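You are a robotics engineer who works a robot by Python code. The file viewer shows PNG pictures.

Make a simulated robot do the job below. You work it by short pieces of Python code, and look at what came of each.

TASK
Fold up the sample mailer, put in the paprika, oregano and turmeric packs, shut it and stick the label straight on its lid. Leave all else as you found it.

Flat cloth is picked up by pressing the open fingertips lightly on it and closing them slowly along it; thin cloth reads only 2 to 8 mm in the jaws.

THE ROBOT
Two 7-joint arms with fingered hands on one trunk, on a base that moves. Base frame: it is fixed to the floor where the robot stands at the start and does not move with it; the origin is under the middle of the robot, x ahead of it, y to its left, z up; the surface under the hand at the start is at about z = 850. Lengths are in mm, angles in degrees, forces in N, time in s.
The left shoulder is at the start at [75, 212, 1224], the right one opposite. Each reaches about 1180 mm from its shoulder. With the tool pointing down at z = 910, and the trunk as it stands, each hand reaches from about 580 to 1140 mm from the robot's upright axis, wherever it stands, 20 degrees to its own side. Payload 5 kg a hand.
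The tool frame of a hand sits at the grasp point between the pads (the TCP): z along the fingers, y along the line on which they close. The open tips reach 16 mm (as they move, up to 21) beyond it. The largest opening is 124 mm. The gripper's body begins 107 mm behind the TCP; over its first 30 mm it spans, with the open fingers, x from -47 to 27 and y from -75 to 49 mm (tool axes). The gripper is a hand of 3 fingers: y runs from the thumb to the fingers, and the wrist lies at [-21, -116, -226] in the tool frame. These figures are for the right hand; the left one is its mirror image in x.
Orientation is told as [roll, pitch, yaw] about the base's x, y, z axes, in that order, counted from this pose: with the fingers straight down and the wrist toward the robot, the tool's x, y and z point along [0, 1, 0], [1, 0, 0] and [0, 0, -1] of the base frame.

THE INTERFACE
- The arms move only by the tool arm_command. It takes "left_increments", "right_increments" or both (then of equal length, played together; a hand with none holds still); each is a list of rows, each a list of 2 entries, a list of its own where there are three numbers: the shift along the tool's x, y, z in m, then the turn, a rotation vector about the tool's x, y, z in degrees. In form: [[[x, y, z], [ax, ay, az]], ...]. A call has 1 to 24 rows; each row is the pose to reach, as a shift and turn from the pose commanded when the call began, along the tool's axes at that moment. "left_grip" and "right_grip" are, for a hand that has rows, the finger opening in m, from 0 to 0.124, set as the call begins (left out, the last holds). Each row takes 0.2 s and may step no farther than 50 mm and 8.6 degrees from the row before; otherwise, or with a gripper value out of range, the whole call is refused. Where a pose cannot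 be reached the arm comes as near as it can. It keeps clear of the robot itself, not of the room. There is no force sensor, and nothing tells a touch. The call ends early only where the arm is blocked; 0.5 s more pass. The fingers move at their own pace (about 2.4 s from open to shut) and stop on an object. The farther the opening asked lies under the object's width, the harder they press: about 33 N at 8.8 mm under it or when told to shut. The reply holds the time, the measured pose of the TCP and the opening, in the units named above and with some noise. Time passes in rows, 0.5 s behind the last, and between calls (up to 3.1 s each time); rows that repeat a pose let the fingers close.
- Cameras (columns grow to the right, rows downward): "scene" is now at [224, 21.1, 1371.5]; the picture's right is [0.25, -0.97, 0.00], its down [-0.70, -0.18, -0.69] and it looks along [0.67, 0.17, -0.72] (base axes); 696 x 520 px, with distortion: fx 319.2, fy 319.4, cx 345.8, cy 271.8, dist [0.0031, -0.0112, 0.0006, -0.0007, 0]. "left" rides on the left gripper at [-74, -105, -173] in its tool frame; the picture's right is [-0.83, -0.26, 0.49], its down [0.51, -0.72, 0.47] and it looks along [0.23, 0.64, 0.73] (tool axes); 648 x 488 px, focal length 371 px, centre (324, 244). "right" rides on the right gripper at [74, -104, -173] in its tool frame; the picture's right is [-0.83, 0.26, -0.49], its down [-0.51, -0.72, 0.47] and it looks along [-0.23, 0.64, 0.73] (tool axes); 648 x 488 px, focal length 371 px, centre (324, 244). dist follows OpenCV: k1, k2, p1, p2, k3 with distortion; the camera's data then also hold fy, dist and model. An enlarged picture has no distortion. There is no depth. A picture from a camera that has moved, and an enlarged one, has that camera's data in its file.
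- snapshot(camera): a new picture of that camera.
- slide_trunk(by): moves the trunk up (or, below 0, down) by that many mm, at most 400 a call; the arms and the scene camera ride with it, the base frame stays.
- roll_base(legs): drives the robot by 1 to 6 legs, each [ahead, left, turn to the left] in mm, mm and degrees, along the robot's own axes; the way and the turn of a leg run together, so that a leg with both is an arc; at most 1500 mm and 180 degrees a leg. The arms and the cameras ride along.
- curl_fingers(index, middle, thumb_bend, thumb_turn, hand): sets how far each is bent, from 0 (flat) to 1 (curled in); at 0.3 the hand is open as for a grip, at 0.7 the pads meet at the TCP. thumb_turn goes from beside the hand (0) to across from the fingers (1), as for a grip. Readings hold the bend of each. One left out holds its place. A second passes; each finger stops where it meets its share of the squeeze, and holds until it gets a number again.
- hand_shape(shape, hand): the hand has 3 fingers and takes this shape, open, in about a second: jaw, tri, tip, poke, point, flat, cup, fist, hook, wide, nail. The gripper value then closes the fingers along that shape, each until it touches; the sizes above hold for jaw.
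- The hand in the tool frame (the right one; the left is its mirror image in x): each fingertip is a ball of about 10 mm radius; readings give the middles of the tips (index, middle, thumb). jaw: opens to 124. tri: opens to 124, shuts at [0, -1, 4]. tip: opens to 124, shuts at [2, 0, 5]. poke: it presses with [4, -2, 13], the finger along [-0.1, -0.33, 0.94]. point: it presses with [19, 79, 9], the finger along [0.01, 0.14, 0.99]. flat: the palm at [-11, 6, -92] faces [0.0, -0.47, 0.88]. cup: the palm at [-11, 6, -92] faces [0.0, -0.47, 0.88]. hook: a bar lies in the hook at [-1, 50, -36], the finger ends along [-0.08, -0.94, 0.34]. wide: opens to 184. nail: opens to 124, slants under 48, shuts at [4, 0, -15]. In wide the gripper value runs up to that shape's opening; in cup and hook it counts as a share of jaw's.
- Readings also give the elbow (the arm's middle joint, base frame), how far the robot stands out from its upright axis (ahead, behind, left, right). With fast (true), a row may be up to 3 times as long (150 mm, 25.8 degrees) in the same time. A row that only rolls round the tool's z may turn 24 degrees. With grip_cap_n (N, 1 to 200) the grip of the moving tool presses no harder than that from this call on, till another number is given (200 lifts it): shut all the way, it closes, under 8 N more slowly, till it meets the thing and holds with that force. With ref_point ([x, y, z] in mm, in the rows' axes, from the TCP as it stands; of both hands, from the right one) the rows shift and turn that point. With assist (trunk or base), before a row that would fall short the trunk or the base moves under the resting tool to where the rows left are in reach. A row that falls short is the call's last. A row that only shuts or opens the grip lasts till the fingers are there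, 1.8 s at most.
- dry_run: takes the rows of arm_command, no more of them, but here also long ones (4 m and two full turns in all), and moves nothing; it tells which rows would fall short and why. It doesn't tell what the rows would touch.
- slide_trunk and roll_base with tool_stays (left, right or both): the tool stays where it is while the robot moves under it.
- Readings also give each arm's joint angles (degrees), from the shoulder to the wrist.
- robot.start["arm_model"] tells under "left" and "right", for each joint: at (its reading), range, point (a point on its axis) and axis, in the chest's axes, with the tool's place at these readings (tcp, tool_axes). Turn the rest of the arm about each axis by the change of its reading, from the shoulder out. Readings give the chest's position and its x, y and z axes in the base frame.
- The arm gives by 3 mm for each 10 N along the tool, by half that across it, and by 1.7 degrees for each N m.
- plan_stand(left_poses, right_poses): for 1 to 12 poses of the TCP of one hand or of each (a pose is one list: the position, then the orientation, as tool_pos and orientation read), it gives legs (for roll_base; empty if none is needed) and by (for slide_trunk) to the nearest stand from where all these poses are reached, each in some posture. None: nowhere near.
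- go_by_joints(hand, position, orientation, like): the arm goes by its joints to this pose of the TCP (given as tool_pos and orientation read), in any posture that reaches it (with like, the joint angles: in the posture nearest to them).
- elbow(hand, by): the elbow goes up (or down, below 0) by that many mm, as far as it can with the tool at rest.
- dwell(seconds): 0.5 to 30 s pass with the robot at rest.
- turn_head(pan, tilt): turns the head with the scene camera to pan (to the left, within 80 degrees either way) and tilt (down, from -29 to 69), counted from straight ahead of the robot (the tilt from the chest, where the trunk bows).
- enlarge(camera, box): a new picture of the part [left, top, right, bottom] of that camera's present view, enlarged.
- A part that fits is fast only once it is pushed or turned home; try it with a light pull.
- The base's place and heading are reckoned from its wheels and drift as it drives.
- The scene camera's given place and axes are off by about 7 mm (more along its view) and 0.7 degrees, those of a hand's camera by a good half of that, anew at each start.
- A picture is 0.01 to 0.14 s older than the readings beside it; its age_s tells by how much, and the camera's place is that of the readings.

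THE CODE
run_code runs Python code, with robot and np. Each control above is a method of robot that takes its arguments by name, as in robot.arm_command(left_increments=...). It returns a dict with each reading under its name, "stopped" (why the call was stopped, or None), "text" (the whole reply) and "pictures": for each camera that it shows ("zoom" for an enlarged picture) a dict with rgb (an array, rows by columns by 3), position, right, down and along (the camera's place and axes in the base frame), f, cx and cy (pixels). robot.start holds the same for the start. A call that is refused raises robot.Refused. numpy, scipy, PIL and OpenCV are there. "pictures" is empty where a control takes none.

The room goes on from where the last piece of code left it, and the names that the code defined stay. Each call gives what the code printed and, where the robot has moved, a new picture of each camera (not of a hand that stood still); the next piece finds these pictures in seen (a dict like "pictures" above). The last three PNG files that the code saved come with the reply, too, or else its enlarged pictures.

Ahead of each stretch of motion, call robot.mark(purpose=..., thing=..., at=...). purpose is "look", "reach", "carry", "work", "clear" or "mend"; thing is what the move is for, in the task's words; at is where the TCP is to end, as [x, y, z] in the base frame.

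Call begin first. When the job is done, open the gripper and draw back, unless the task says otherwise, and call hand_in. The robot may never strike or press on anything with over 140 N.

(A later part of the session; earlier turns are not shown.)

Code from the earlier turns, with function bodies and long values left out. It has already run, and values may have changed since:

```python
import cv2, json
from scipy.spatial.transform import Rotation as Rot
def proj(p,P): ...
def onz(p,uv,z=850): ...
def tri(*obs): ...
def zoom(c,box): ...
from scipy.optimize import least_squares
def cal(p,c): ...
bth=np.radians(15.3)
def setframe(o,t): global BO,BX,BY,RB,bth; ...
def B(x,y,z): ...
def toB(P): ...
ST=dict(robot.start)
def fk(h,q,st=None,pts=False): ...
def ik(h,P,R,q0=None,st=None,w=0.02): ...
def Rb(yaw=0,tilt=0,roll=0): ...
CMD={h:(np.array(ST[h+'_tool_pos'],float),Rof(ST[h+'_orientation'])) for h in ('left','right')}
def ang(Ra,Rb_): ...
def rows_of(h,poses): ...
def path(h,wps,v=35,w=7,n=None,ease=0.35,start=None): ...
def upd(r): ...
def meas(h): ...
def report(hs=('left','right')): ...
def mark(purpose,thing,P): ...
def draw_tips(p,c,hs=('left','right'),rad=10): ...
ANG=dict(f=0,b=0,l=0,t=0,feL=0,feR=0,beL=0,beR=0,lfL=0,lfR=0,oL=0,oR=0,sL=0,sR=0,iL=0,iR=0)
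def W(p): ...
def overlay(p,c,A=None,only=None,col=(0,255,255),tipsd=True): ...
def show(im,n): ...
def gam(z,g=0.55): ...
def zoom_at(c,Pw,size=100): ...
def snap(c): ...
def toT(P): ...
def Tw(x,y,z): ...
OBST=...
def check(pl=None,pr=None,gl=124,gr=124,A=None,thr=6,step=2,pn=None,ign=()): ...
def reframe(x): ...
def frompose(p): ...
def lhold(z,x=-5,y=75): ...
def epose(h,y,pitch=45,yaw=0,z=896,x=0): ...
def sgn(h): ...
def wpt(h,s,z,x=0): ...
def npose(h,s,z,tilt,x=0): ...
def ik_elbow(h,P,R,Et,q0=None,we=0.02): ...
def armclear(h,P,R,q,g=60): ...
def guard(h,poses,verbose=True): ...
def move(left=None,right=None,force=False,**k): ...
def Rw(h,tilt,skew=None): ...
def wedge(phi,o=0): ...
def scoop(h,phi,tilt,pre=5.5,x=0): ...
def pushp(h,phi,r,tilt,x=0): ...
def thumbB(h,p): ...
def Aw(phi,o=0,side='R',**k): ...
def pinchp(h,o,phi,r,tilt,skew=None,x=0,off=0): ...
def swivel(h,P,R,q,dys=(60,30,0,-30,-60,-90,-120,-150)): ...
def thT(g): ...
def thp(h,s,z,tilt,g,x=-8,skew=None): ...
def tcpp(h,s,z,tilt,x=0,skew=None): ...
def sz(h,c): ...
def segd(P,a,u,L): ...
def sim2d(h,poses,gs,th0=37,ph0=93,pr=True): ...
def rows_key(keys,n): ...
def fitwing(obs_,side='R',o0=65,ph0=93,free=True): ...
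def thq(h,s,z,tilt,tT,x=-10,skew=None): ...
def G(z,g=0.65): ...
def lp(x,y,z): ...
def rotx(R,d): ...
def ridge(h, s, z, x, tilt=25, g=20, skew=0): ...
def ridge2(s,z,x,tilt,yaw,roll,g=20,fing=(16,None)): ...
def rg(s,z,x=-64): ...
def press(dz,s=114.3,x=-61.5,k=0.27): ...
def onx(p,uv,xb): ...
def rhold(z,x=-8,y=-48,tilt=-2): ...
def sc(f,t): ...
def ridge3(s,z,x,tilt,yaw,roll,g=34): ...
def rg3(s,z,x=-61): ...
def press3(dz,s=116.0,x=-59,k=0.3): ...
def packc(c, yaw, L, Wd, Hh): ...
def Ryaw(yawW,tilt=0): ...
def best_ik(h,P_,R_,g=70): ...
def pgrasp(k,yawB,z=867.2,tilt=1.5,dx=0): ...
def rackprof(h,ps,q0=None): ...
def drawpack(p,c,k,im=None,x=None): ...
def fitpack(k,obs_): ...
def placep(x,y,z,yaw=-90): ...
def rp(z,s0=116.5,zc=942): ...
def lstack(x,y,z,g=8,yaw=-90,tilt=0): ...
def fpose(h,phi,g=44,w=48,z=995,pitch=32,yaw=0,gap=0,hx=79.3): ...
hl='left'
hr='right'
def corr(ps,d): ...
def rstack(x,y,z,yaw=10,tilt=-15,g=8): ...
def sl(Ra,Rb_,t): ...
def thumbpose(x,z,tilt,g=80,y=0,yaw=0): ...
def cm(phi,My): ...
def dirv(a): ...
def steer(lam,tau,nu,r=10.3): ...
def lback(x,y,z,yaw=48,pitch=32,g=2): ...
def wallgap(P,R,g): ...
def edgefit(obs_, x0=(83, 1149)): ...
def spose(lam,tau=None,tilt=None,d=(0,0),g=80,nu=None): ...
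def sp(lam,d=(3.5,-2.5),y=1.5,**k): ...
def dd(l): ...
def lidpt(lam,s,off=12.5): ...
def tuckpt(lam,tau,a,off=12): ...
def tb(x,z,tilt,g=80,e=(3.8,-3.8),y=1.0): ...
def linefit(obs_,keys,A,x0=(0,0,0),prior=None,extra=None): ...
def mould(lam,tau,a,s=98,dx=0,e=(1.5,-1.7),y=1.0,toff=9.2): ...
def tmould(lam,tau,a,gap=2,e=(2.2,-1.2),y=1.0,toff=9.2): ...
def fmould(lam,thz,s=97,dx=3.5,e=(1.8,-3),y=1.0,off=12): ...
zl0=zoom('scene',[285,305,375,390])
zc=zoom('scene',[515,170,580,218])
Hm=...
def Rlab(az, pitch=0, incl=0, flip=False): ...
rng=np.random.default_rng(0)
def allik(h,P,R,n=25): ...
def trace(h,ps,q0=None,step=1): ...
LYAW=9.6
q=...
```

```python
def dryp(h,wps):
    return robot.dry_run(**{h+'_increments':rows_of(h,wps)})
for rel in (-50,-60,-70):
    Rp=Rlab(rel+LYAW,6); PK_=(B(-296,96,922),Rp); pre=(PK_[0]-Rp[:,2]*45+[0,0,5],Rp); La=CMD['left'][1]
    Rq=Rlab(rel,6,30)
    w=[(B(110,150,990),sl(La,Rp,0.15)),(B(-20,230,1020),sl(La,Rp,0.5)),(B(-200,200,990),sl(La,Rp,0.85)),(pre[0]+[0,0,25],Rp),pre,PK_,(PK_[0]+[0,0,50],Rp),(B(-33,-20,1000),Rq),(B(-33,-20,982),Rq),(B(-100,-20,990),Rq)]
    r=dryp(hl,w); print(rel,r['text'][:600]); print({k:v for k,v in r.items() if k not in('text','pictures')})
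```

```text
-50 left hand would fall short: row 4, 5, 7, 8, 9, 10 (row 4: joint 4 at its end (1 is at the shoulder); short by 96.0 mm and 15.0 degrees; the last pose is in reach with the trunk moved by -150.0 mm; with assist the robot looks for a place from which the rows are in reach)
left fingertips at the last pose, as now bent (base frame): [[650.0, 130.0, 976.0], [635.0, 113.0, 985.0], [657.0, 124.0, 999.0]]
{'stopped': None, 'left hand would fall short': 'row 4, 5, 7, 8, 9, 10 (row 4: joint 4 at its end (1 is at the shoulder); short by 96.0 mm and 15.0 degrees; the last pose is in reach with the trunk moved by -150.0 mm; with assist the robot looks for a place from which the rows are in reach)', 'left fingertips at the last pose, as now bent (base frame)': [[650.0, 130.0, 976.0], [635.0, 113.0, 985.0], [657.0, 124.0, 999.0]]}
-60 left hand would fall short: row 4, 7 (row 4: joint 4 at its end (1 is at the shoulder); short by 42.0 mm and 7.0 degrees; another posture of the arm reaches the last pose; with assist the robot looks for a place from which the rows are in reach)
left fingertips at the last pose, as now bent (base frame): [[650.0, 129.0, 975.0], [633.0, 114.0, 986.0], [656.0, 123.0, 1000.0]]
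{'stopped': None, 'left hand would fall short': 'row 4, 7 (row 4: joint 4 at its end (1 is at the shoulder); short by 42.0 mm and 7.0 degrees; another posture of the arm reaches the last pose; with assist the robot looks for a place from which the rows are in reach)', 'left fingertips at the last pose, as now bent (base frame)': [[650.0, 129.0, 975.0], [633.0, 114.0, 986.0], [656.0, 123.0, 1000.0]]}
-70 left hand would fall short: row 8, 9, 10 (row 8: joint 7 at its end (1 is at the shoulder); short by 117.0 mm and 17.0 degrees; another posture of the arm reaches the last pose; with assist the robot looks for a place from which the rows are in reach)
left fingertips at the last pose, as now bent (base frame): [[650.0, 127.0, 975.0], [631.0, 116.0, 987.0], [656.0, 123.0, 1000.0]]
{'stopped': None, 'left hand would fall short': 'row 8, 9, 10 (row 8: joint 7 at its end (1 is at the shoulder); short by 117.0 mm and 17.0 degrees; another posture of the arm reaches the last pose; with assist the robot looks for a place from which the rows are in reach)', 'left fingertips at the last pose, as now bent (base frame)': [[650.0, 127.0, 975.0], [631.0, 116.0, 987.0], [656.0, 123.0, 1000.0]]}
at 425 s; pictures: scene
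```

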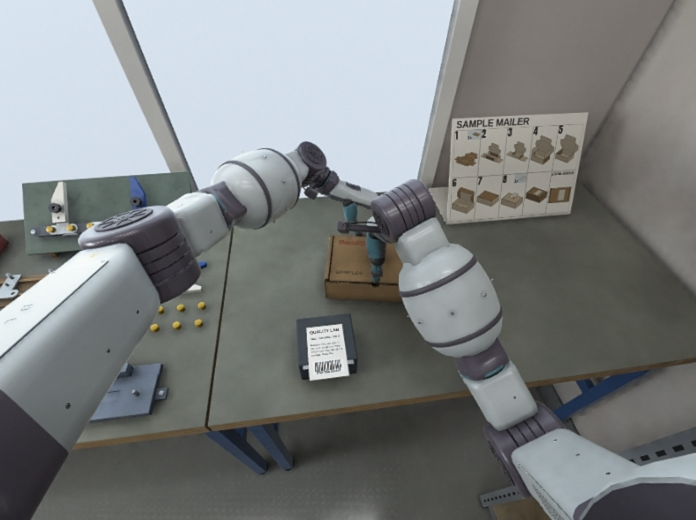

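```python
print({k:v for k,v in ST.items() if 'base' in k or 'stands' in k})
hd=np.array([np.cos(np.radians(15.9)),np.sin(np.radians(15.9)),0])
def lasttrace(h,ps,q0):
    q=np.array(q0,float); worst=0; qs=[]
    for P_,R_ in ps: q,e,er=ik(h,P_,R_,q); worst=max(worst,e,er); qs.append(q)
    return q,round(worst,1),np.array(qs)
for d in (150,200,250):
  S=lambda ps:[(P+hd*d,R) for P,R in ps]
  for rel in (0,-20,-40):
    Rp=Rlab(rel+LYAW,6); PK_=(B(-296,96,922),Rp); pre=(PK_[0]-Rp[:,2]*45+[0,0,5],Rp); La=CMD['left'][1]
    st=(B(60,200,1010)-hd*d,sl(La,Rp,0.2))
    q0,_,_=lasttrace(hl,path(hl,[(B(110,150,990),La),(st[0]+hd*d,st[1])]),ST['left_joint angles'])
    q1,w1,qs=lasttrace(hl,S(path(hl,[(B(-270,230,1020),sl(La,Rp,0.75)),(pre[0]+[0,0,30],Rp),pre,PK_],start=st)),q0)
    Rq=Rlab(rel,6,24); q2,w2,qs2=lasttrace(hl,S(path(hl,[(PK_[0]+[0,0,50],Rp),(B(-38,-20,980),Rq)],start=PK_)),q1)
    print(d,rel,'pick',q1.round(0).tolist(),w1,'max q4',qs[:,3].max().round(0),'place',q2.round(0).tolist(),w2, 'elbow',toB(fk(hl,q1,pts=True)[2][3][0]-hd*d).round(0))
  for yaw,tilt in ((30,10),(40,20),(50,30)):
    q3,w3,_=lasttrace(hr,S(path(hr,[(B(50,-20,941),Rb(yaw,tilt))])),ST['right_joint angles']); print('    press',yaw,tilt,q3.round(0).tolist(),w3,toB(fk(hr,q3,pts=True)[2][3][0]-hd*d).round(0))
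```

```text
{'stands out': [889.0, 260.0, 305.0, 419.0]}
150 0 pick [89.0, 17.0, -125.0, 124.0, 16.0, -92.0, -55.0] 0.0 max q4 133.0 place [97.0, 6.0, -107.0, 83.0, 65.0, -65.0, -104.0] 0.0 elbow [-414.  428. 1256.]
150 -20 pick [81.0, 33.0, -117.0, 128.0, 3.0, -75.0, -81.0] 0.0 max q4 137.0 place [95.0, 14.0, -104.0, 86.0, 70.0, -53.0, -126.0] 0.0 elbow [-496.  531. 1208.]
150 -40 pick [71.0, 45.0, -104.0, 128.0, 6.0, -52.0, -110.0] 0.0 max q4 137.0 place [90.0, 19.0, -99.0, 84.0, 87.0, -46.0, -160.0] 0.0 elbow [-590.  600. 1179.]
    press 30 10 [44.0, 20.0, -17.0, 85.0, 32.0, -65.0, -5.0] 0.0 [-460. -282. 1008.]
    press 40 20 [41.0, 23.0, -16.0, 84.0, 46.0, -54.0, -19.0] 0.0 [-479. -310. 1002.]
    press 50 30 [39.0, 24.0, -13.0, 80.0, 68.0, -49.0, -42.0] 0.0 [-489. -319.  997.]
200 0 pick [90.0, 19.0, -123.0, 120.0, 17.0, -86.0, -59.0] 0.0 max q4 128.0 place [96.0, 4.0, -106.0, 73.0, 68.0, -63.0, -112.0] 0.0 elbow [-467.  432. 1263.]
200 -20 pick [81.0, 33.0, -114.0, 124.0, 6.0, -70.0, -84.0] 0.0 max q4 132.0 place [94.0, 11.0, -102.0, 77.0, 75.0, -52.0, -135.0] 0.0 elbow [-545.  527. 1216.]
200 -40 pick [72.0, 44.0, -102.0, 123.0, 11.0, -48.0, -114.0] 0.0 max q4 131.0 place [89.0, 16.0, -96.0, 74.0, 92.0, -48.0, -169.0] 0.0 elbow [-629.  587. 1185.]
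    press 30 10 [50.0, 17.0, -18.0, 74.0, 32.0, -62.0, -8.0] 0.0 [-475. -264. 1033.]
    press 40 20 [47.0, 20.0, -16.0, 74.0, 48.0, -53.0, -25.0] 0.0 [-492. -289. 1023.]
    press 50 30 [46.0, 20.0, -12.0, 70.0, 69.0, -49.0, -48.0] 0.0 [-499. -292. 1017.]
250 0 pick [90.0, 20.0, -121.0, 114.0, 19.0, -81.0, -63.0] 0.0 max q4 122.0 place [95.0, 1.0, -104.0, 63.0, 71.0, -62.0, -120.0] 0.0 elbow [-519.  431. 1268.]
250 -20 pick [82.0, 33.0, -112.0, 118.0, 10.0, -64.0, -87.0] 0.0 max q4 127.0 place [93.0, 8.0, -100.0, 67.0, 80.0, -52.0, -144.0] 0.0 elbow [-592.  518. 1222.]
250 -40 pick [73.0, 43.0, -99.0, 117.0, 17.0, -44.0, -118.0] 0.0 max q4 125.0 place [88.0, 12.0, -92.0, 65.0, 90.0, -50.0, -171.0] 3.6 elbow [-666.  571. 1189.]
    press 30 10 [56.0, 14.0, -18.0, 62.0, 33.0, -58.0, -13.0] 0.0 [-489. -242. 1066.]
    press 40 20 [53.0, 17.0, -16.0, 62.0, 49.0, -51.0, -31.0] 0.0 [-504. -264. 1053.]
    press 50 30 [53.0, 16.0, -11.0, 57.0, 69.0, -50.0, -56.0] 0.0 [-508. -263. 1049.]
at 425 s; pictures: none, as the robot has not moved
```

```python
Rp=Rlab(LYAW,6); La=CMD['left'][1]; print(ang(La,Rp))
LE=(B(-135,135,1030),Rp)
pl=path(hl,[(B(112,25,930),La),(B(112,80,1000),sl(La,Rp,0.12)),(B(20,150,1050),sl(La,Rp,0.5)),(B(-80,150,1050),sl(La,Rp,0.85)),LE],v=30,w=7)
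P0,R0_=CMD['right']; RE=(B(70,-150,1020),Rb(25,10))
pr=[(P0+[0,0,dz],R0_) for dz in (4,9,16)]+path(hr,[(P0+[0,0,45]+RB@[5,-15,0],sl(R0_,RE[1],0.2)),RE],v=16,w=4,start=(P0+[0,0,16],R0_))
print(len(pl),len(pr)); check(pl=pl,pr=pr,gl=[4,30],gr=[50,6],A=ANG,step=1,thr=15); print(rackprof('right',pr)); trace(hl,pl,step=4)
print(dryp(hl,pl)['text'][:200])
```

```text
133.32976700905135
25 19
n 25 {'L:index_tip/b': (12.0, 0), 'L:thumb_tip/b': (14.0, 0), 'L:index_tip/l': (11.0, 0), 'L:thumb_tip/l': (14.0, 0), 'R:thumb_tip/f': (12.0, 0), 'R:middle_tip/l': (-3.0, 0), 'R:middle/l': (11.0, 0), 'R:thumb_tip/l': (7.0, 0), 'R:index/l': (10.0, 0), 'R:index_tip/l': (-3.0, 0), 'R:thumb_tip/t': (6.0, 0)}
   left [105.0, 17.0, -125.0, 132.0, 29.0, -89.0, -52.0] elbow [-253.  455. 1385.]
   right [29.0, 31.0, -1.0, 111.0, 38.0, -78.0, -0.0] elbow [-411. -372.  989.]
[(145, -104), (145, -104), (147, -105), (141, -104), (134, -104), (127, -103), (118, -101), (108, -99), (98, -97), (87, -95), (77, -93), (68, -90), (59, -88), (50, -86), (42, -84), (35, -82), (29, -81), (24, -79), (19, -78)]
0 [80, 4, -81, 40, 123, -68, -64] 0.0 [-247.  343. 1203.]
4 [87, 10, -84, 49, 118, -71, -64] 0.0 [-242.  388. 1256.]
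8 [93, 18, -91, 70, 106, -69, -64] 0.0 [-255.  452. 1307.]
12 [100, 24, -98, 92, 89, -69, -63] 0.0 [-275.  500. 1361.]
16 [105, 25, -106, 111, 68, -71, -58] 0.0 [-281.  508. 1391.]
20 [107, 23, -115, 124, 47, -79, -54] 0.0 [-274.  496. 1401.]
24 [105, 17, -125, 132, 29, -89, -52] 0.0 [-253.  455. 1385.]
Traceback (most recent call last):
  File "code260", line 7, in <module>
    print(dryp(hl,pl)['text'][:200])
          ~~~~^^^^^^^
  File "code258", line 2, in dryp
    return robot.dry_run(**{h+'_increments':rows_of(h,wps)})
           ~~~~~~~~~~~~~^^^^^^^^^^^^^^^^^^^^^^^^^^^^^^^^^^^^
Refused: the rows must be a list of 1 to 24 entries
at 425 s; pictures: none, as the robot has not moved
```

```python
RE=(B(70,-70,1020),Rb(-3,8))
pr=[(P0+[0,0,dz],R0_) for dz in (4,9,16)]+path(hr,[(P0+[0,0,45]+RB@[8,-10,0],sl(R0_,RE[1],0.3)),RE],v=14,w=4,start=(P0+[0,0,16],R0_))
pl=path(hl,[(B(112,25,930),La),(B(112,90,1000),sl(La,Rp,0.12)),(B(20,165,1050),sl(La,Rp,0.5)),(B(-80,160,1050),sl(La,Rp,0.85)),LE],v=30,w=7,n=24,ease=0.25)
check(pl=pl,pr=pr,gl=[4,30],gr=[50,6],A=ANG,step=1,thr=25,ign=('/l','/b','/t','/f')); rp_=rackprof('right',pr); print(rp_)
print(dryp(hl,pl)['text'][:200])
```

```text
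n 24 {}
   left [104.0, 18.0, -124.0, 132.0, 29.0, -90.0, -53.0] elbow [-255.  460. 1378.]
   right [34.0, 22.0, -13.0, 114.0, 6.0, -92.0, 30.0] elbow [-377. -285.  970.]
[(145, -104), (145, -104), (147, -105), (144, -105), (142, -105), (139, -104), (135, -103), (131, -102), (128, -100), (124, -99), (121, -98), (118, -96), (115, -95), (113, -93), (111, -92), (110, -91)]
every row is in reach
left fingertips at the last pose, as now bent (base frame): [[598.0, 288.0, 1019.0], [605.0, 263.0, 1019.0], [602.0, 279.0, 1043.0]]
at 425 s; pictures: scene
```

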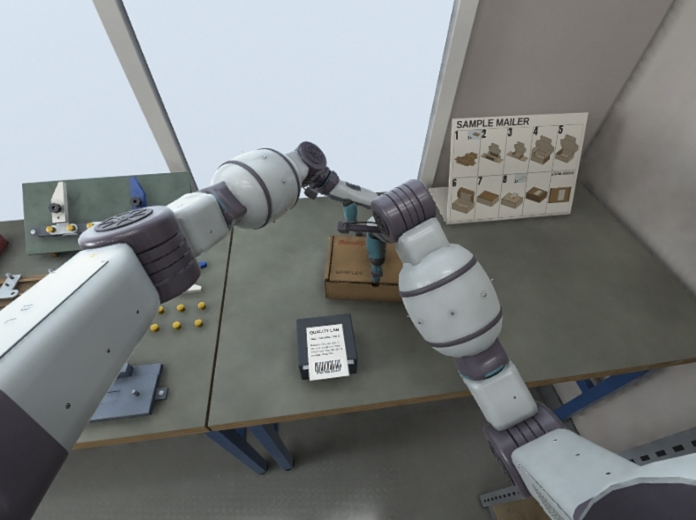

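```python
mark('clear','mailer lid',RE[0])
move(left=pl,right=pr,lg=30,quiet=True); report()
zs=zoom_at('scene',B(0,0,920),150); show(G(zs,0.75),'a')
zr=zoom_at('right',B(-20,30,925),400); show(G(zr,0.75),'b')
```

```text
left guard {} q_end [104.0, 18.0, -124.0, 132.0, 29.0, -90.0, -53.0]
right guard {} q_end [34.0, 22.0, -13.0, 114.0, 6.0, -92.0, 30.0]
left tcpB [-137.3  134.4 1030.4] err [-2.3 -0.6  0.4] 0.3 grip 30.1 jaw tipsT [[-9.3, 24.4, 4.9], [16.0, 25.3, 4.8], [-0.1, -26.6, 3.4]]
   tipsB [[-136.5, 143.9, 1005.6], [-132.6, 118.9, 1004.7], [-131.2, 135.5, 1056.5]] q [106.4, 16.6, -126.0, 132.2, 29.7, -88.4, -50.6] elbowB [-251.  452. 1390.]
right tcpB [  69.2  -70.7 1021.5] err [-0.8 -0.7  1.5] 0.5 grip 52.0 jaw tipsT [[7.8, 36.8, 4.4], [-16.8, 36.2, 5.7], [0.8, -37.9, 4.1]]
   tipsB [[106.6, -64.9, 1022.3], [104.9, -89.5, 1020.7], [32.3, -67.9, 1012.2]] q [34.0, 21.4, -12.7, 114.5, 6.3, -91.8, 29.5] elbowB [-379. -283.  969.]
at 431 s; pictures: scene, right, left, a.png, b.png
```

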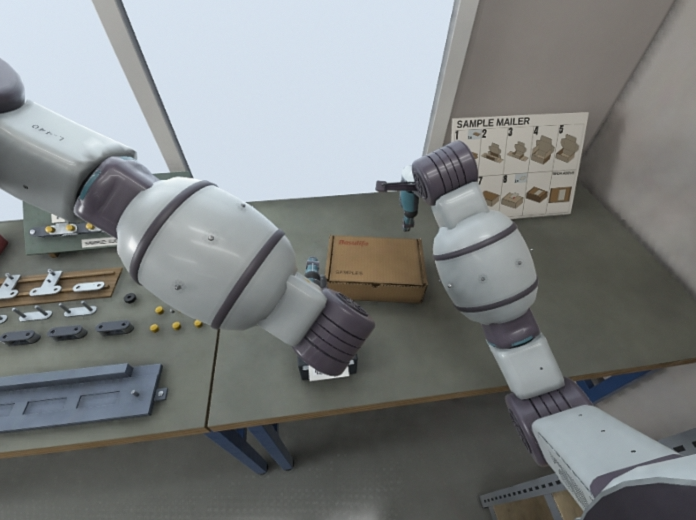

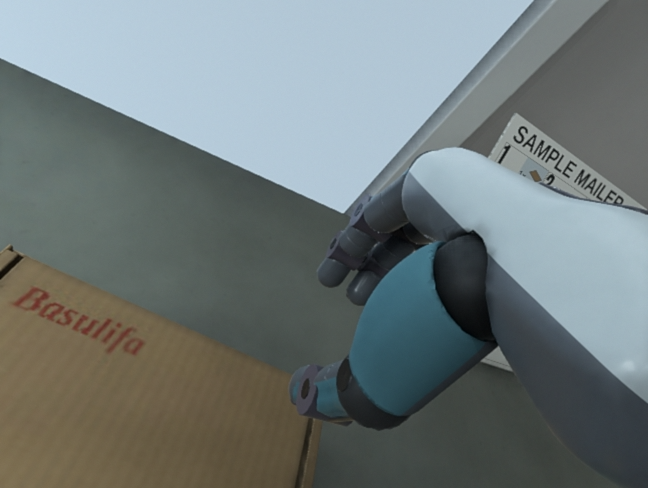

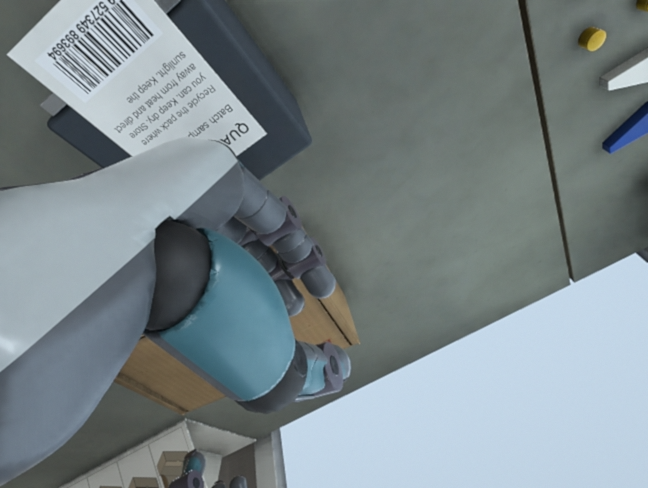

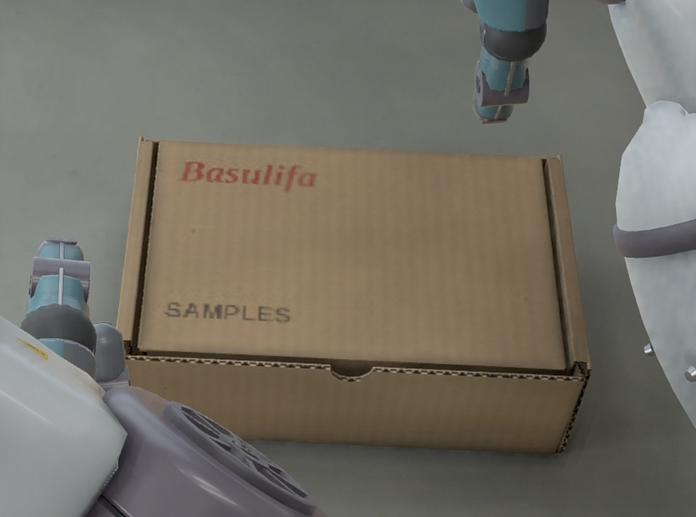

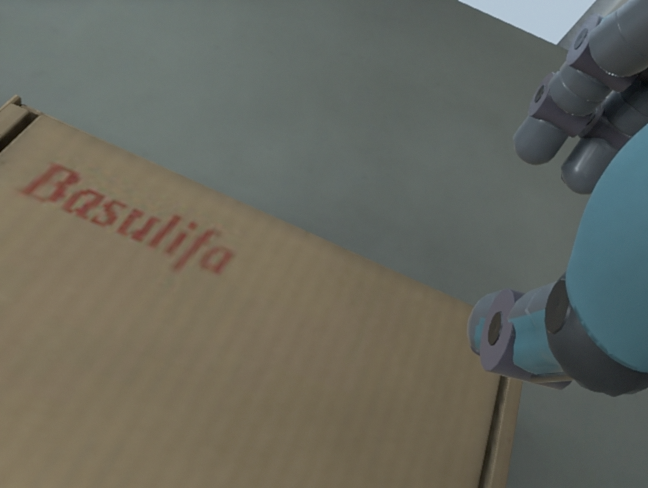

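```python
zl1=zoom('left',[0,0,160,120]); show(G(zl1,0.9),'a')
zl2=zoom('left',[190,90,330,195]); show(G(zl2,0.9),'b')
zb=zoom_at('scene',B(0,0,925),120); show(overlay(gam(zb,0.8),'scene',ANG,only=['l','sL','sR','f'],tipsd=False),'c')
```

```text
at 431 s; pictures: a.png, b.png, c.png
```

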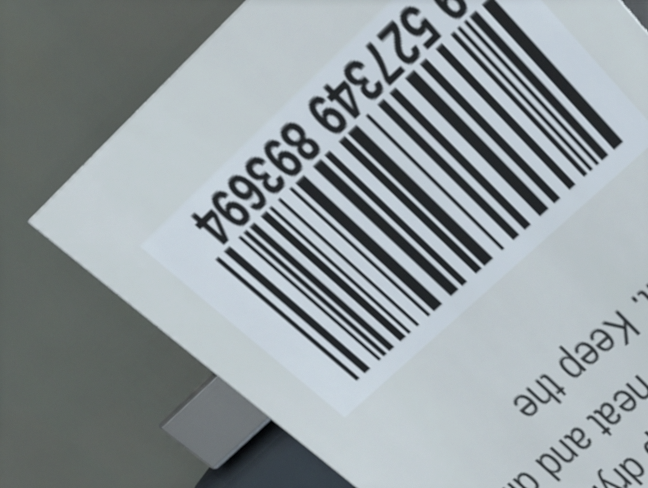

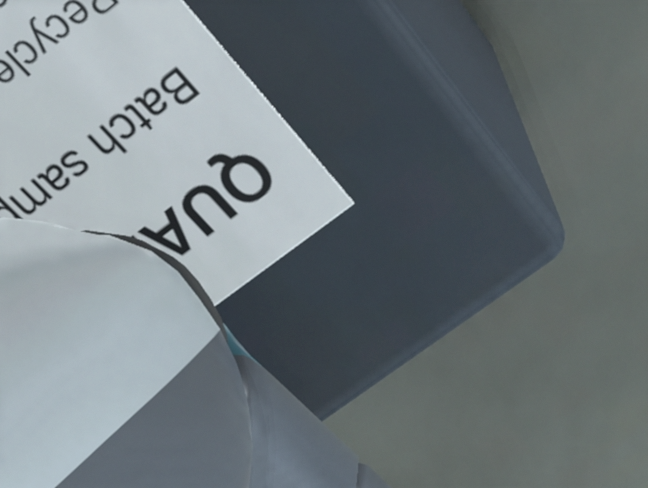

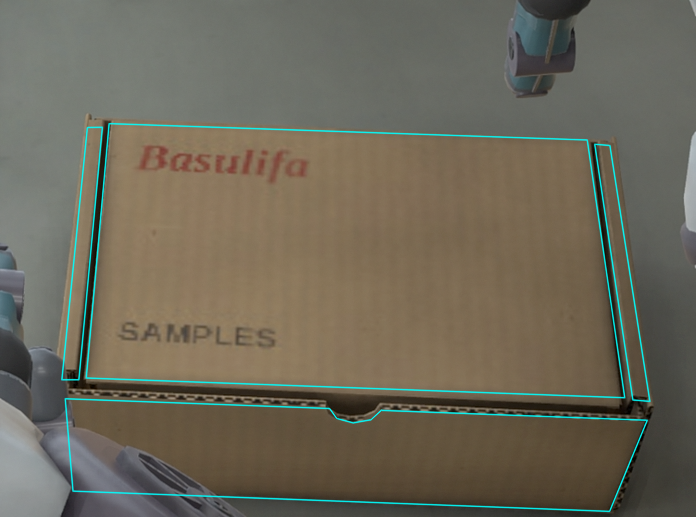

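```python
qs_=cal(zl0,'scene'); q1=cal(zl1,'left'); q2=cal(zl2,'left'); print(toB(q1['position']))
for nm,o in (('near right',((qs_,(464,428)),(q1,(28,221)))),('far left',((qs_,(205,139)),(q2,(354,203)))),('bar front right',((qs_,(492,355)),(q1,(161,428)))),('bar back right',((qs_,(489,333)),(q1,(214,470))))):
    X,e=tri(*o); print(nm,toB(X).round(1),e)
for z in (918,921,924):
    a=toB(onz(q1,(28,221),z)); b=toB(onz(q2,(354,203),z)); c=toB(onz(q1,(245,0),z)); d=toB(onz(q1,(355,487),z)); e=toB(onz(q1,(161,428),z))
    u=(d-a)/np.linalg.norm(d-a); v=(c-a)/np.linalg.norm(c-a)
    print(z,a.round(1),b.round(1),'yaw',np.degrees(np.arctan2(u[1],u[0])).round(1),np.degrees(np.arctan2(-v[0],v[1])).round(1),'size',((b-a)@u).round(1),((b-a)@v).round(1),'bar',((e-a)@u).round(1))
qb=cal(zb,'scene')
c=np.array([toB(onz(qb,uv,930)) for uv in ((109,121),(589,136),(624,398),(85,380))]); print(c.round(1),c.mean(0).round(1))
```

```text
[-309.84629204  184.1103165  1158.60094504]
near right [-301.5   56.2  926.1] [1.4, 1.4]
far left [-202.4  150.4  927.4] [1.4, 1.4]
bar front right [-276.2   47.9  925.3] [1.7, 1.7]
bar back right [-268.8   49.1  925.7] [1.6, 1.6]
918 [-300.    50.7  918. ] [-196.5  148.5  918. ] yaw 9.5 9.9 size 118.2 78.7 bar 24.7
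921 [-300.1   52.3  921. ] [-197.9  149.   921. ] yaw 9.5 9.9 size 116.7 77.7 bar 24.4
924 [-300.2   54.   924. ] [-199.3  149.4  924. ] yaw 9.5 9.9 size 115.3 76.7 bar 24.1
[[  76.9  110.2  930. ]
 [  77.9 -110.9  930. ]
 [ -74.4 -109.5  930. ]
 [ -75.3  110.4  930. ]] [  1.3   0.  930. ]
at 431 s; pictures: none, as the robot has not moved
```

```python
reframe([1.3,0,0.1])
LAB_OLD=B(-307-1.3,92.8,925.7)
print([k for k in ST if not k.startswith(('left','right'))])
before={h_:meas(h_) for h_ in CMD}; c0=np.array(ST['chest position']); a0=np.array(ST['chest axes'])
mark('reach','label',B(-345,88,926))
r=upd(robot.roll_base(legs=[[-200,0,0]])); print(r['text'][:900])
```

```text
['stopped', 'text', 'clock', 'trunk travel left (down, up)', 'robot x, y, heading', 'stands out', 'chest position', 'chest axes', 'head pan, tilt', 'pictures', 'arm_model', 'stopped in row 8 (right hand)', 'stopped in row 15 (right hand)', 'stopped in row 9 (right hand)', 'stopped in row 17 (right hand)']
clock: 433.4
left_tool_pos: [399.9, 219.9, 1030.3]
left_orientation: [0.2, 83.9, -164.8]
left_grip_width: 30.1
left_shape: jaw
left_bend: [0.6, 0.6, 0.61, 1.0]
left_fingertips: [[-9.3, 24.4, 4.9], [16.0, 25.3, 4.8], [-0.1, -26.6, 3.4]]
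left_joint angles: [106.4, 16.6, -126.0, 132.2, 29.7, -88.5, -50.6]
left_elbow: [251.0, 522.0, 1394.9]
right_tool_pos: [623.7, 35.2, 1022.4]
right_orientation: [0.4, -7.8, 2.6]
right_grip_width: 52.0
right_shape: jaw
right_bend: [0.52, 0.53, 0.54, 1.0]
right_fingertips: [[7.8, 36.8, 4.4], [-16.8, 36.2, 5.7], [0.8, -37.9, 4.1]]
right_joint angles: [33.9, 21.5, -12.7, 114.5, 6.3, -91.8, 29.5]
right_elbow: [202.2, -219.2, 969.1]
trunk travel left (down, up): [-548.0, 15.0]
robot x, y, heading: [-121.3, 81.0, 16.0]
stands out: [778.0, 260.0, 412.0, 462.0]
chest position: [-124.4, 81.2, 1369.3]
chest axes: [[0.9455, 0.2704, -0.1811], [-0.275, 0.9614, 0.0], [0.1
at 433 s; pictures: scene, right, left
```

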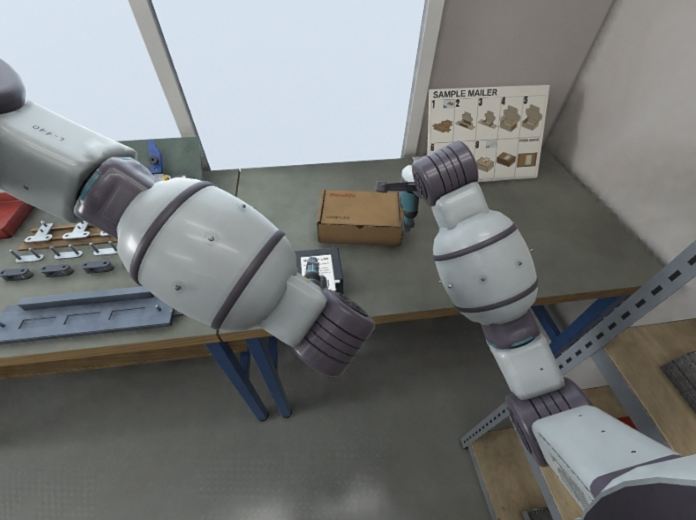

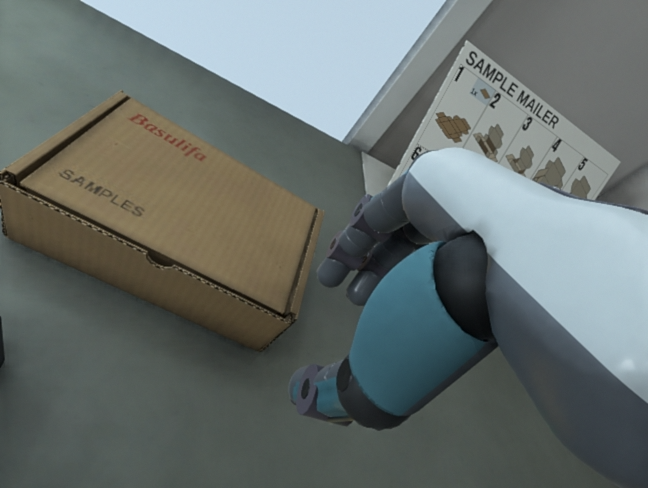

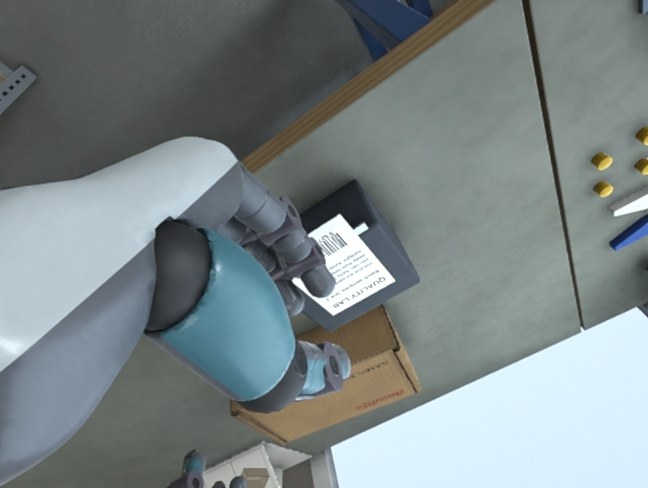

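```python
c1=np.array(ST['chest position']); a1=np.array(ST['chest axes']); dR=a1.T@a0
dyaw=np.arctan2(dR[1,0],dR[0,0]); Rz=Rot.from_euler('z',dyaw).as_matrix()
for h_ in CMD:
    P,R=CMD[h_]; Pm,Rm_=meas(h_); CMD[h_]=(Pm+Rz@(P-before[h_][0]),Rz@R)
report()
zl3=zoom('left',[290,195,410,325]); show(G(zl3,0.9),'a')
zr3=zoom('right',[0,70,360,360]); show(overlay(gam(zr3,0.8),'right',ANG,only=['l','sL','sR','f'],tipsd=False),'b')
zb=zoom_at('scene',B(0,0,915),110); show(overlay(gam(zb,0.8),'scene',ANG,only=['l','sL','sR','f'],tipsd=False),'c')
ps=snap('scene'); print('post foot',toT(onz(cal(ps,'scene'),(466,441),0)).round(0))
print(proj(cal(ps,'scene'),np.array([Tw(-521,-339,z) for z in (0,800,1000,1100,1200)])).round(0).tolist())
```

```text
left tcpB [-338.4   98.1 1030.3] err [-2.3 -0.6  0.4] 0.3 grip 30.1 jaw tipsT [[-9.3, 24.4, 4.9], [16.0, 25.3, 4.8], [-0.1, -26.6, 3.4]]
   tipsB [[-337.7, 107.6, 1005.5], [-333.8, 82.6, 1004.6], [-332.3, 99.2, 1056.4]] q [106.4, 16.6, -126.0, 132.2, 29.7, -88.5, -50.6] elbowB [-455.  414. 1395.]
right tcpB [-134.8 -108.6 1022.4] err [-0.8 -0.7  1.5] 0.4 grip 52.0 jaw tipsT [[7.8, 36.8, 4.4], [-16.8, 36.2, 5.7], [0.8, -37.9, 4.1]]
   tipsB [[-97.4, -102.9, 1023.1], [-99.2, -127.5, 1021.5], [-171.7, -105.7, 1013.2]] q [33.9, 21.5, -12.7, 114.5, 6.3, -91.8, 29.5] elbowB [-580. -318.  969.]
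post foot [-525. -384.    0.]
[[456.0, 441.0], [547.0, 364.0], [598.0, 321.0], [634.0, 290.0], [681.0, 249.0]]
at 433 s; pictures: a.png, b.png, c.png
```

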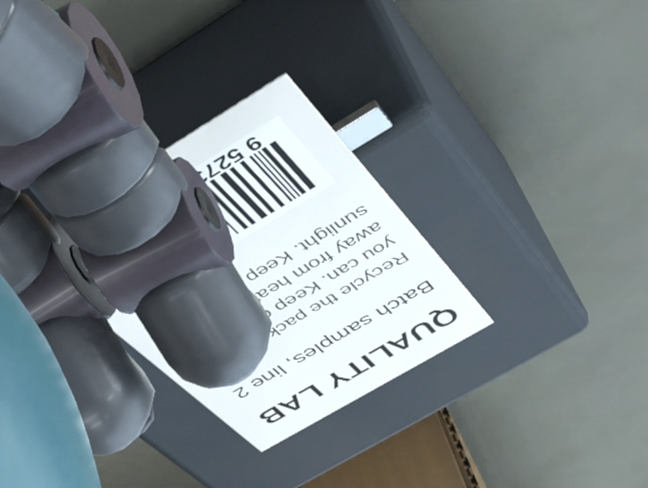

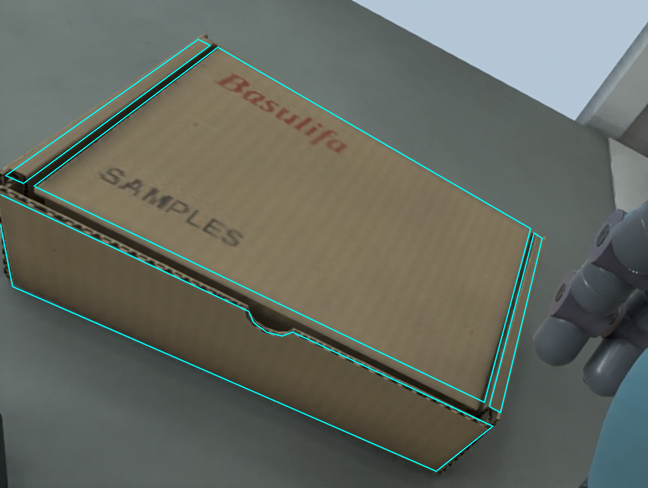

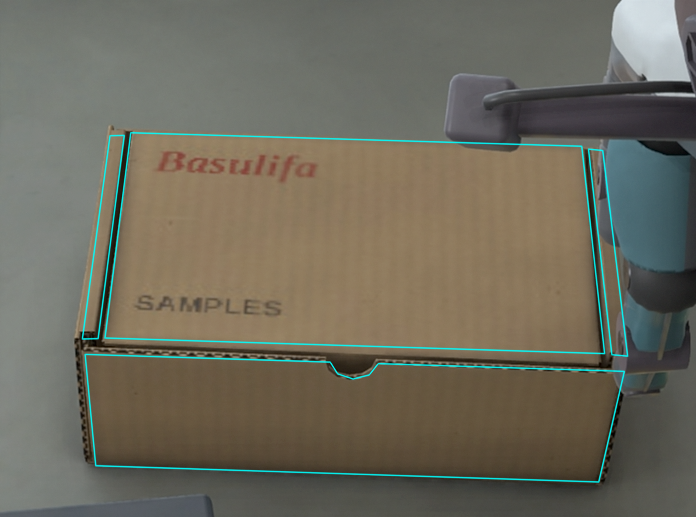

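```python
q3=cal(zl3,'left')
X,e=tri((q2,(354,203)),(q3,(494,322))); print('far left',toB(X),e)
for z in (923,925,927):
    c=np.array([toB(onz(q3,uv,z)) for uv in ((286,73),(494,322),(262,451))]); u=c[1]-c[0]; v=c[1]-c[2]
    print(z,c.round(1).tolist(),np.linalg.norm(u).round(1),np.linalg.norm(v).round(1),np.degrees(np.arctan2(u[1],u[0])).round(1),np.degrees(np.arctan2(-v[0],v[1])).round(1),'end mid',(c[0]-v/2).round(1))
print('old',toB(LAB_OLD).round(1))
for nm,uv,z in (('bar front top',(379,107),925),('bar back',(392,125),925)): print(nm,toB(onz(q3,uv,z)).round(1))
print('bar lower front', [toB(onz(q3,(375,100),z)).round(1) for z in (925,923,921,919)])
```

```text
far left [-201.87546434  150.03422446  927.4       ] [0.3, 0.3]
923 [[-310.5, 130.2, 923.0], [-195.7, 149.8, 923.0], [-183.0, 73.6, 923.0]] 116.4 77.2 9.7 9.5 end mid [-304.1   92.1  923. ]
925 [[-312.2, 130.3, 925.0], [-198.4, 149.7, 925.0], [-185.8, 74.2, 925.0]] 115.4 76.6 9.7 9.5 end mid [-305.9   92.6  925. ]
927 [[-313.9, 130.5, 927.0], [-201.1, 149.7, 927.0], [-188.6, 74.8, 927.0]] 114.4 75.9 9.7 9.5 end mid [-307.6   93.1  927. ]
old [-308.3   92.8  925.7]
bar front top [-291.   145.7  925. ]
bar back [-283.9  146.7  925. ]
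bar lower front [array([-293.5,  145.6,  925. ]), array([-291.6,  145.6,  923. ]), array([-289.7,  145.6,  921. ]), array([-287.8,  145.5,  919. ])]
at 433 s; pictures: none, as the robot has not moved
```

```python
uL=np.array([np.cos(np.radians(LYAW)),np.sin(np.radians(LYAW)),0]); LEND=np.array([-307.5,93,927.3])
def lp(d,dz=0): return (B(*(LEND+uL*d+[0,0,dz])),Rp)
pl=path(hl,[lp(-32,40),lp(-29,8),lp(-18,0)],v=22)
pl+=path(hl,[lp(5,0)],v=8,start=lp(-18,0))
check(pl=pl,gl=30,gr=52,A=ANG,step=1,thr=15); print(dryp(hl,pl)['text'][:100])
mark('reach','label',lp(5)[0])
move(left=pl,quiet=True); report(['left'])
zl4=zoom('left',[200,200,440,420]); show(draw_tips(gam(zl4,1.0),'left'),'a')
zs=zoom_at('scene',lp(10)[0],70); show(draw_tips(gam(zs,0.9),'scene'),'b')
```

```text
n 10 {'L:index_tip/label': (8.0, 7), 'L:middle_tip/label': (8.0, 7), 'L:middle/table': (13.0, 8), 'L:index_tip/holder': (9.0, 9), 'L:middle_tip/holder': (9.0, 9), 'L:index/label': (15.0, 9)}
   left [98.0, 13.0, -131.0, 120.0, 22.0, -83.0, -49.0] elbow [-443.  391. 1325.]
every row is in reach
left fingertips at the last pose, as now bent (base frame): [[432.0, 228.0, 90
left guard {} q_end [98.0, 13.0, -131.0, 120.0, 22.0, -83.0, -49.0]
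left tcpB [-307.3   93.2  928.1] err [-4.7 -0.7  0.8] 0.4 grip 30.1 jaw tipsT [[-9.3, 24.4, 4.9], [16.0, 25.3, 4.8], [-0.1, -26.6, 3.4]]
   tipsB [[-306.5, 102.7, 903.3], [-302.7, 77.7, 902.4], [-301.2, 94.3, 954.2]] q [96.1, 15.4, -128.7, 120.6, 20.7, -84.2, -52.4] elbowB [-453.  407. 1308.]
at 436 s; pictures: scene, left, a.png, b.png
```

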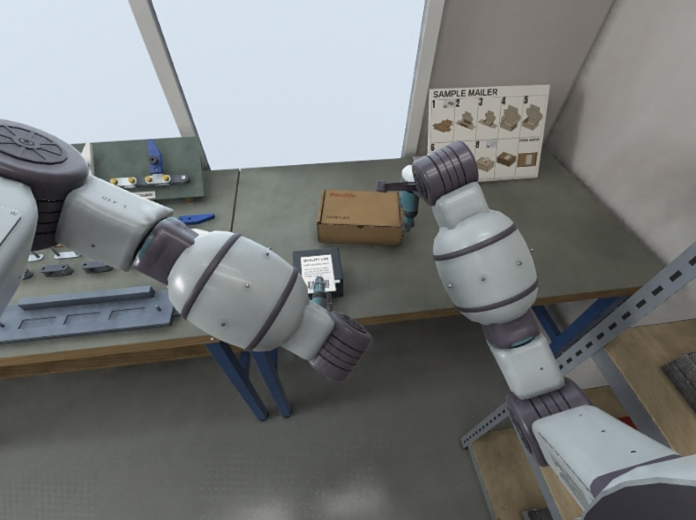

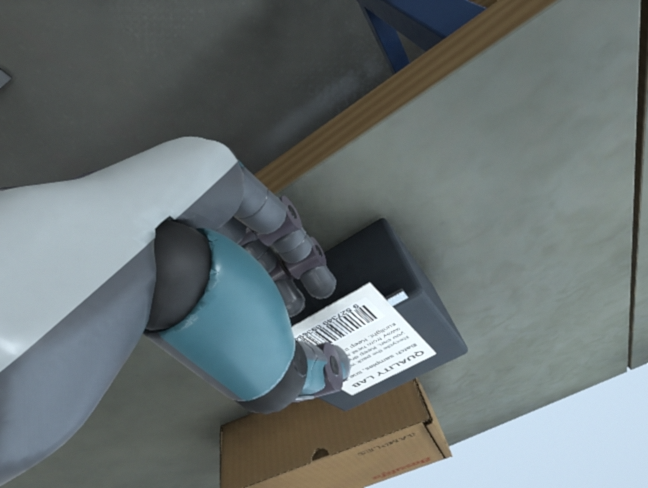

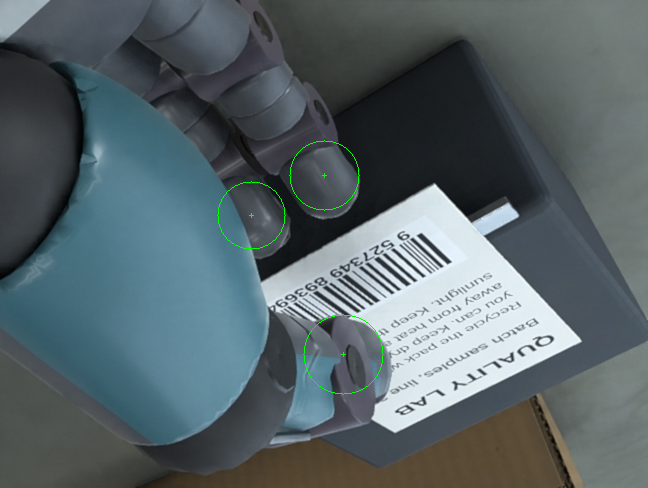

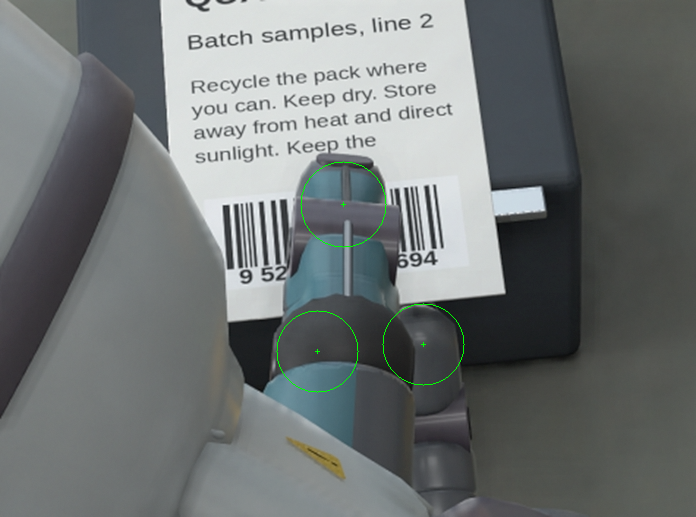

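```python
q4=cal(zl4,'left'); LW,LLn=76.2,114.3
def labcorn(x):  # x: end-middle xyz (B), yaw, pitch(dip), roll
    R=Rot.from_euler('xyz',[x[5],x[4],x[3]],degrees=True).as_matrix()
    return np.array(x[:3])+np.array([[0,LW/2,0],[LLn,LW/2,0],[LLn,-LW/2,0],[0,-LW/2,0]])@R.T   # near-left, far-left, far-right, near-right
def labfit(obs_,x0,flat=False):
    def f(x):
        c=labcorn(x); r=[(proj(q,W(c[i]))-uv)*np.linalg.norm(W(c[i])-q['position'])/q['f'] for q,i,uv in obs_]; r.append(np.array(x[4:])*(10 if flat else 1e-4)); return np.concatenate(r)
    s=least_squares(f,x0); print('label',s.x.round(1).tolist(),'res',np.hypot(*s.fun[:2*len(obs_)].reshape(-1,2).T).round(1).tolist()); return s.x
x=labfit([(q4,0,(435,184)),(q4,1,(583,342)),(q4,2,(393,433))],[-307,93,927,9.6,0,0],flat=True)
x=labfit([(q4,0,(435,184)),(q4,1,(583,342)),(q4,2,(393,433)),(cal(zs,'scene'),3,(506,294))],[-307,93,927,9.6,0,0],flat=True)
```

```text
label [-309.0, 94.1, 928.5, 9.5, 0.0, 0.0] res [0.2, 0.3, 0.4]
label [-312.7, 94.6, 930.2, 9.4, 0.0, 0.0] res [1.0, 0.3, 0.7, 0.7]
at 436 s; pictures: none, as the robot has not moved
```

```python
G0=lp(10.5,0.3)
move(left=[lp(8,0.2),G0,G0],quiet=True)
print(toB(meas(hl)[0]).round(1))
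move(left=[G0]*5,lg=0,quiet=True); report(['left'])
zl4=zoom('left',[200,200,440,420]); show(draw_tips(gam(zl4,1.0),'left'),'a')
zs=zoom_at('scene',lp(40)[0],80); show(G(zs,0.9),'b')
```

```text
left guard {} q_end [96.0, 15.0, -129.0, 120.0, 21.0, -84.0, -53.0]
[-300.4   94.3  928.3]
left guard {} q_end [96.0, 15.0, -128.0, 120.0, 21.0, -84.0, -53.0]
left tcpB [-300.3   94.7  928.4] err [-3.1 -0.1  0.8] 0.4 grip 0.0 jaw tipsT [[-8.4, 7.2, 3.2], [16.3, 5.6, 4.5], [0.4, -8.2, 3.5]]
   tipsB [[-299.2, 103.3, 920.9], [-293.9, 79.2, 922.4], [-295.9, 95.0, 936.2]] q [96.3, 15.6, -128.6, 120.2, 20.9, -83.5, -52.8] elbowB [-452.  408. 1311.]
at 439 s; pictures: scene, left, a.png, b.png
```

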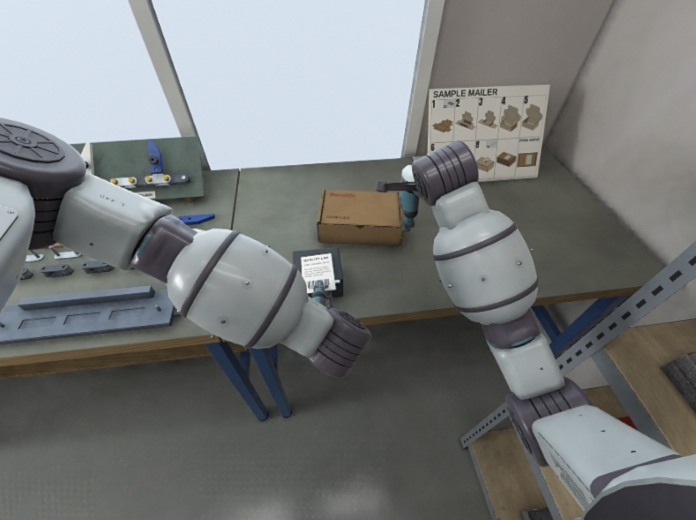

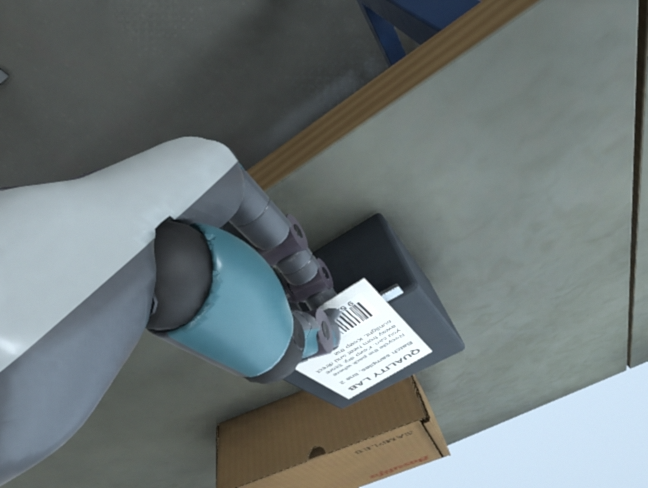

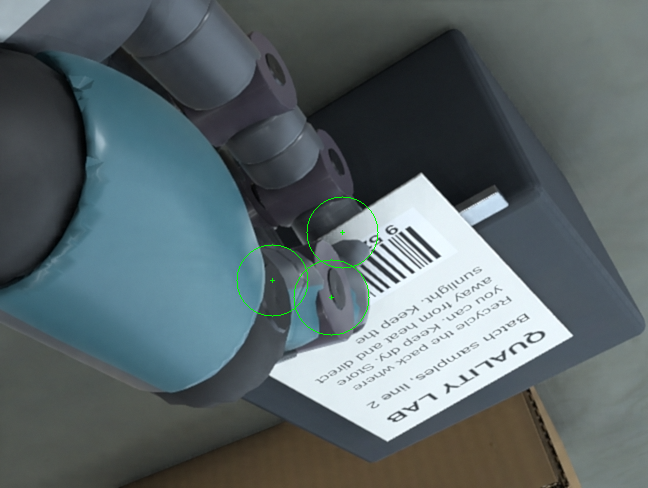

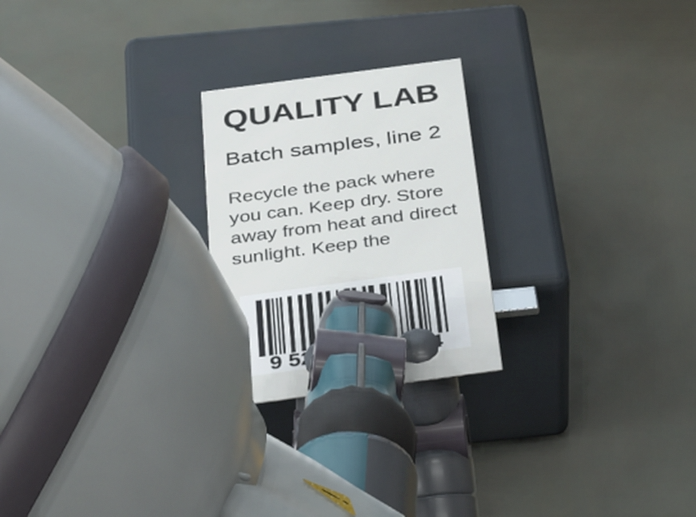

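```python
OBST.pop('label',None)
LPOS=B(0,-20,930)
mark('carry','label',B(-38,-20,975))
U1=lp(9,45)
move(left=[lp(10.3,3),lp(10,8),lp(9.5,16),lp(9,26),lp(9,37),U1],quiet=True); report(['left'])
zl4=zoom('left',[200,200,480,440]); show(G(zl4,1.0),'a')
zs=zoom_at('scene',lp(40,40)[0],90); show(G(zs,0.9),'b')
```

```text
left guard {} q_end [100.0, 17.0, -126.0, 123.0, 25.0, -85.0, -54.0]
left tcpB [-304.5   93.4  972.7] err [-5.9 -1.1  0.4] 0.4 grip 0.0 jaw tipsT [[-8.4, 7.2, 3.2], [16.3, 5.6, 4.5], [0.4, -8.2, 3.5]]
   tipsB [[-303.5, 102.1, 965.2], [-298.1, 77.9, 966.7], [-300.2, 93.7, 980.5]] q [99.6, 16.8, -126.0, 124.0, 24.4, -85.1, -54.3] elbowB [-455.  416. 1341.]
at 441 s; pictures: scene, left, a.png, b.png
```

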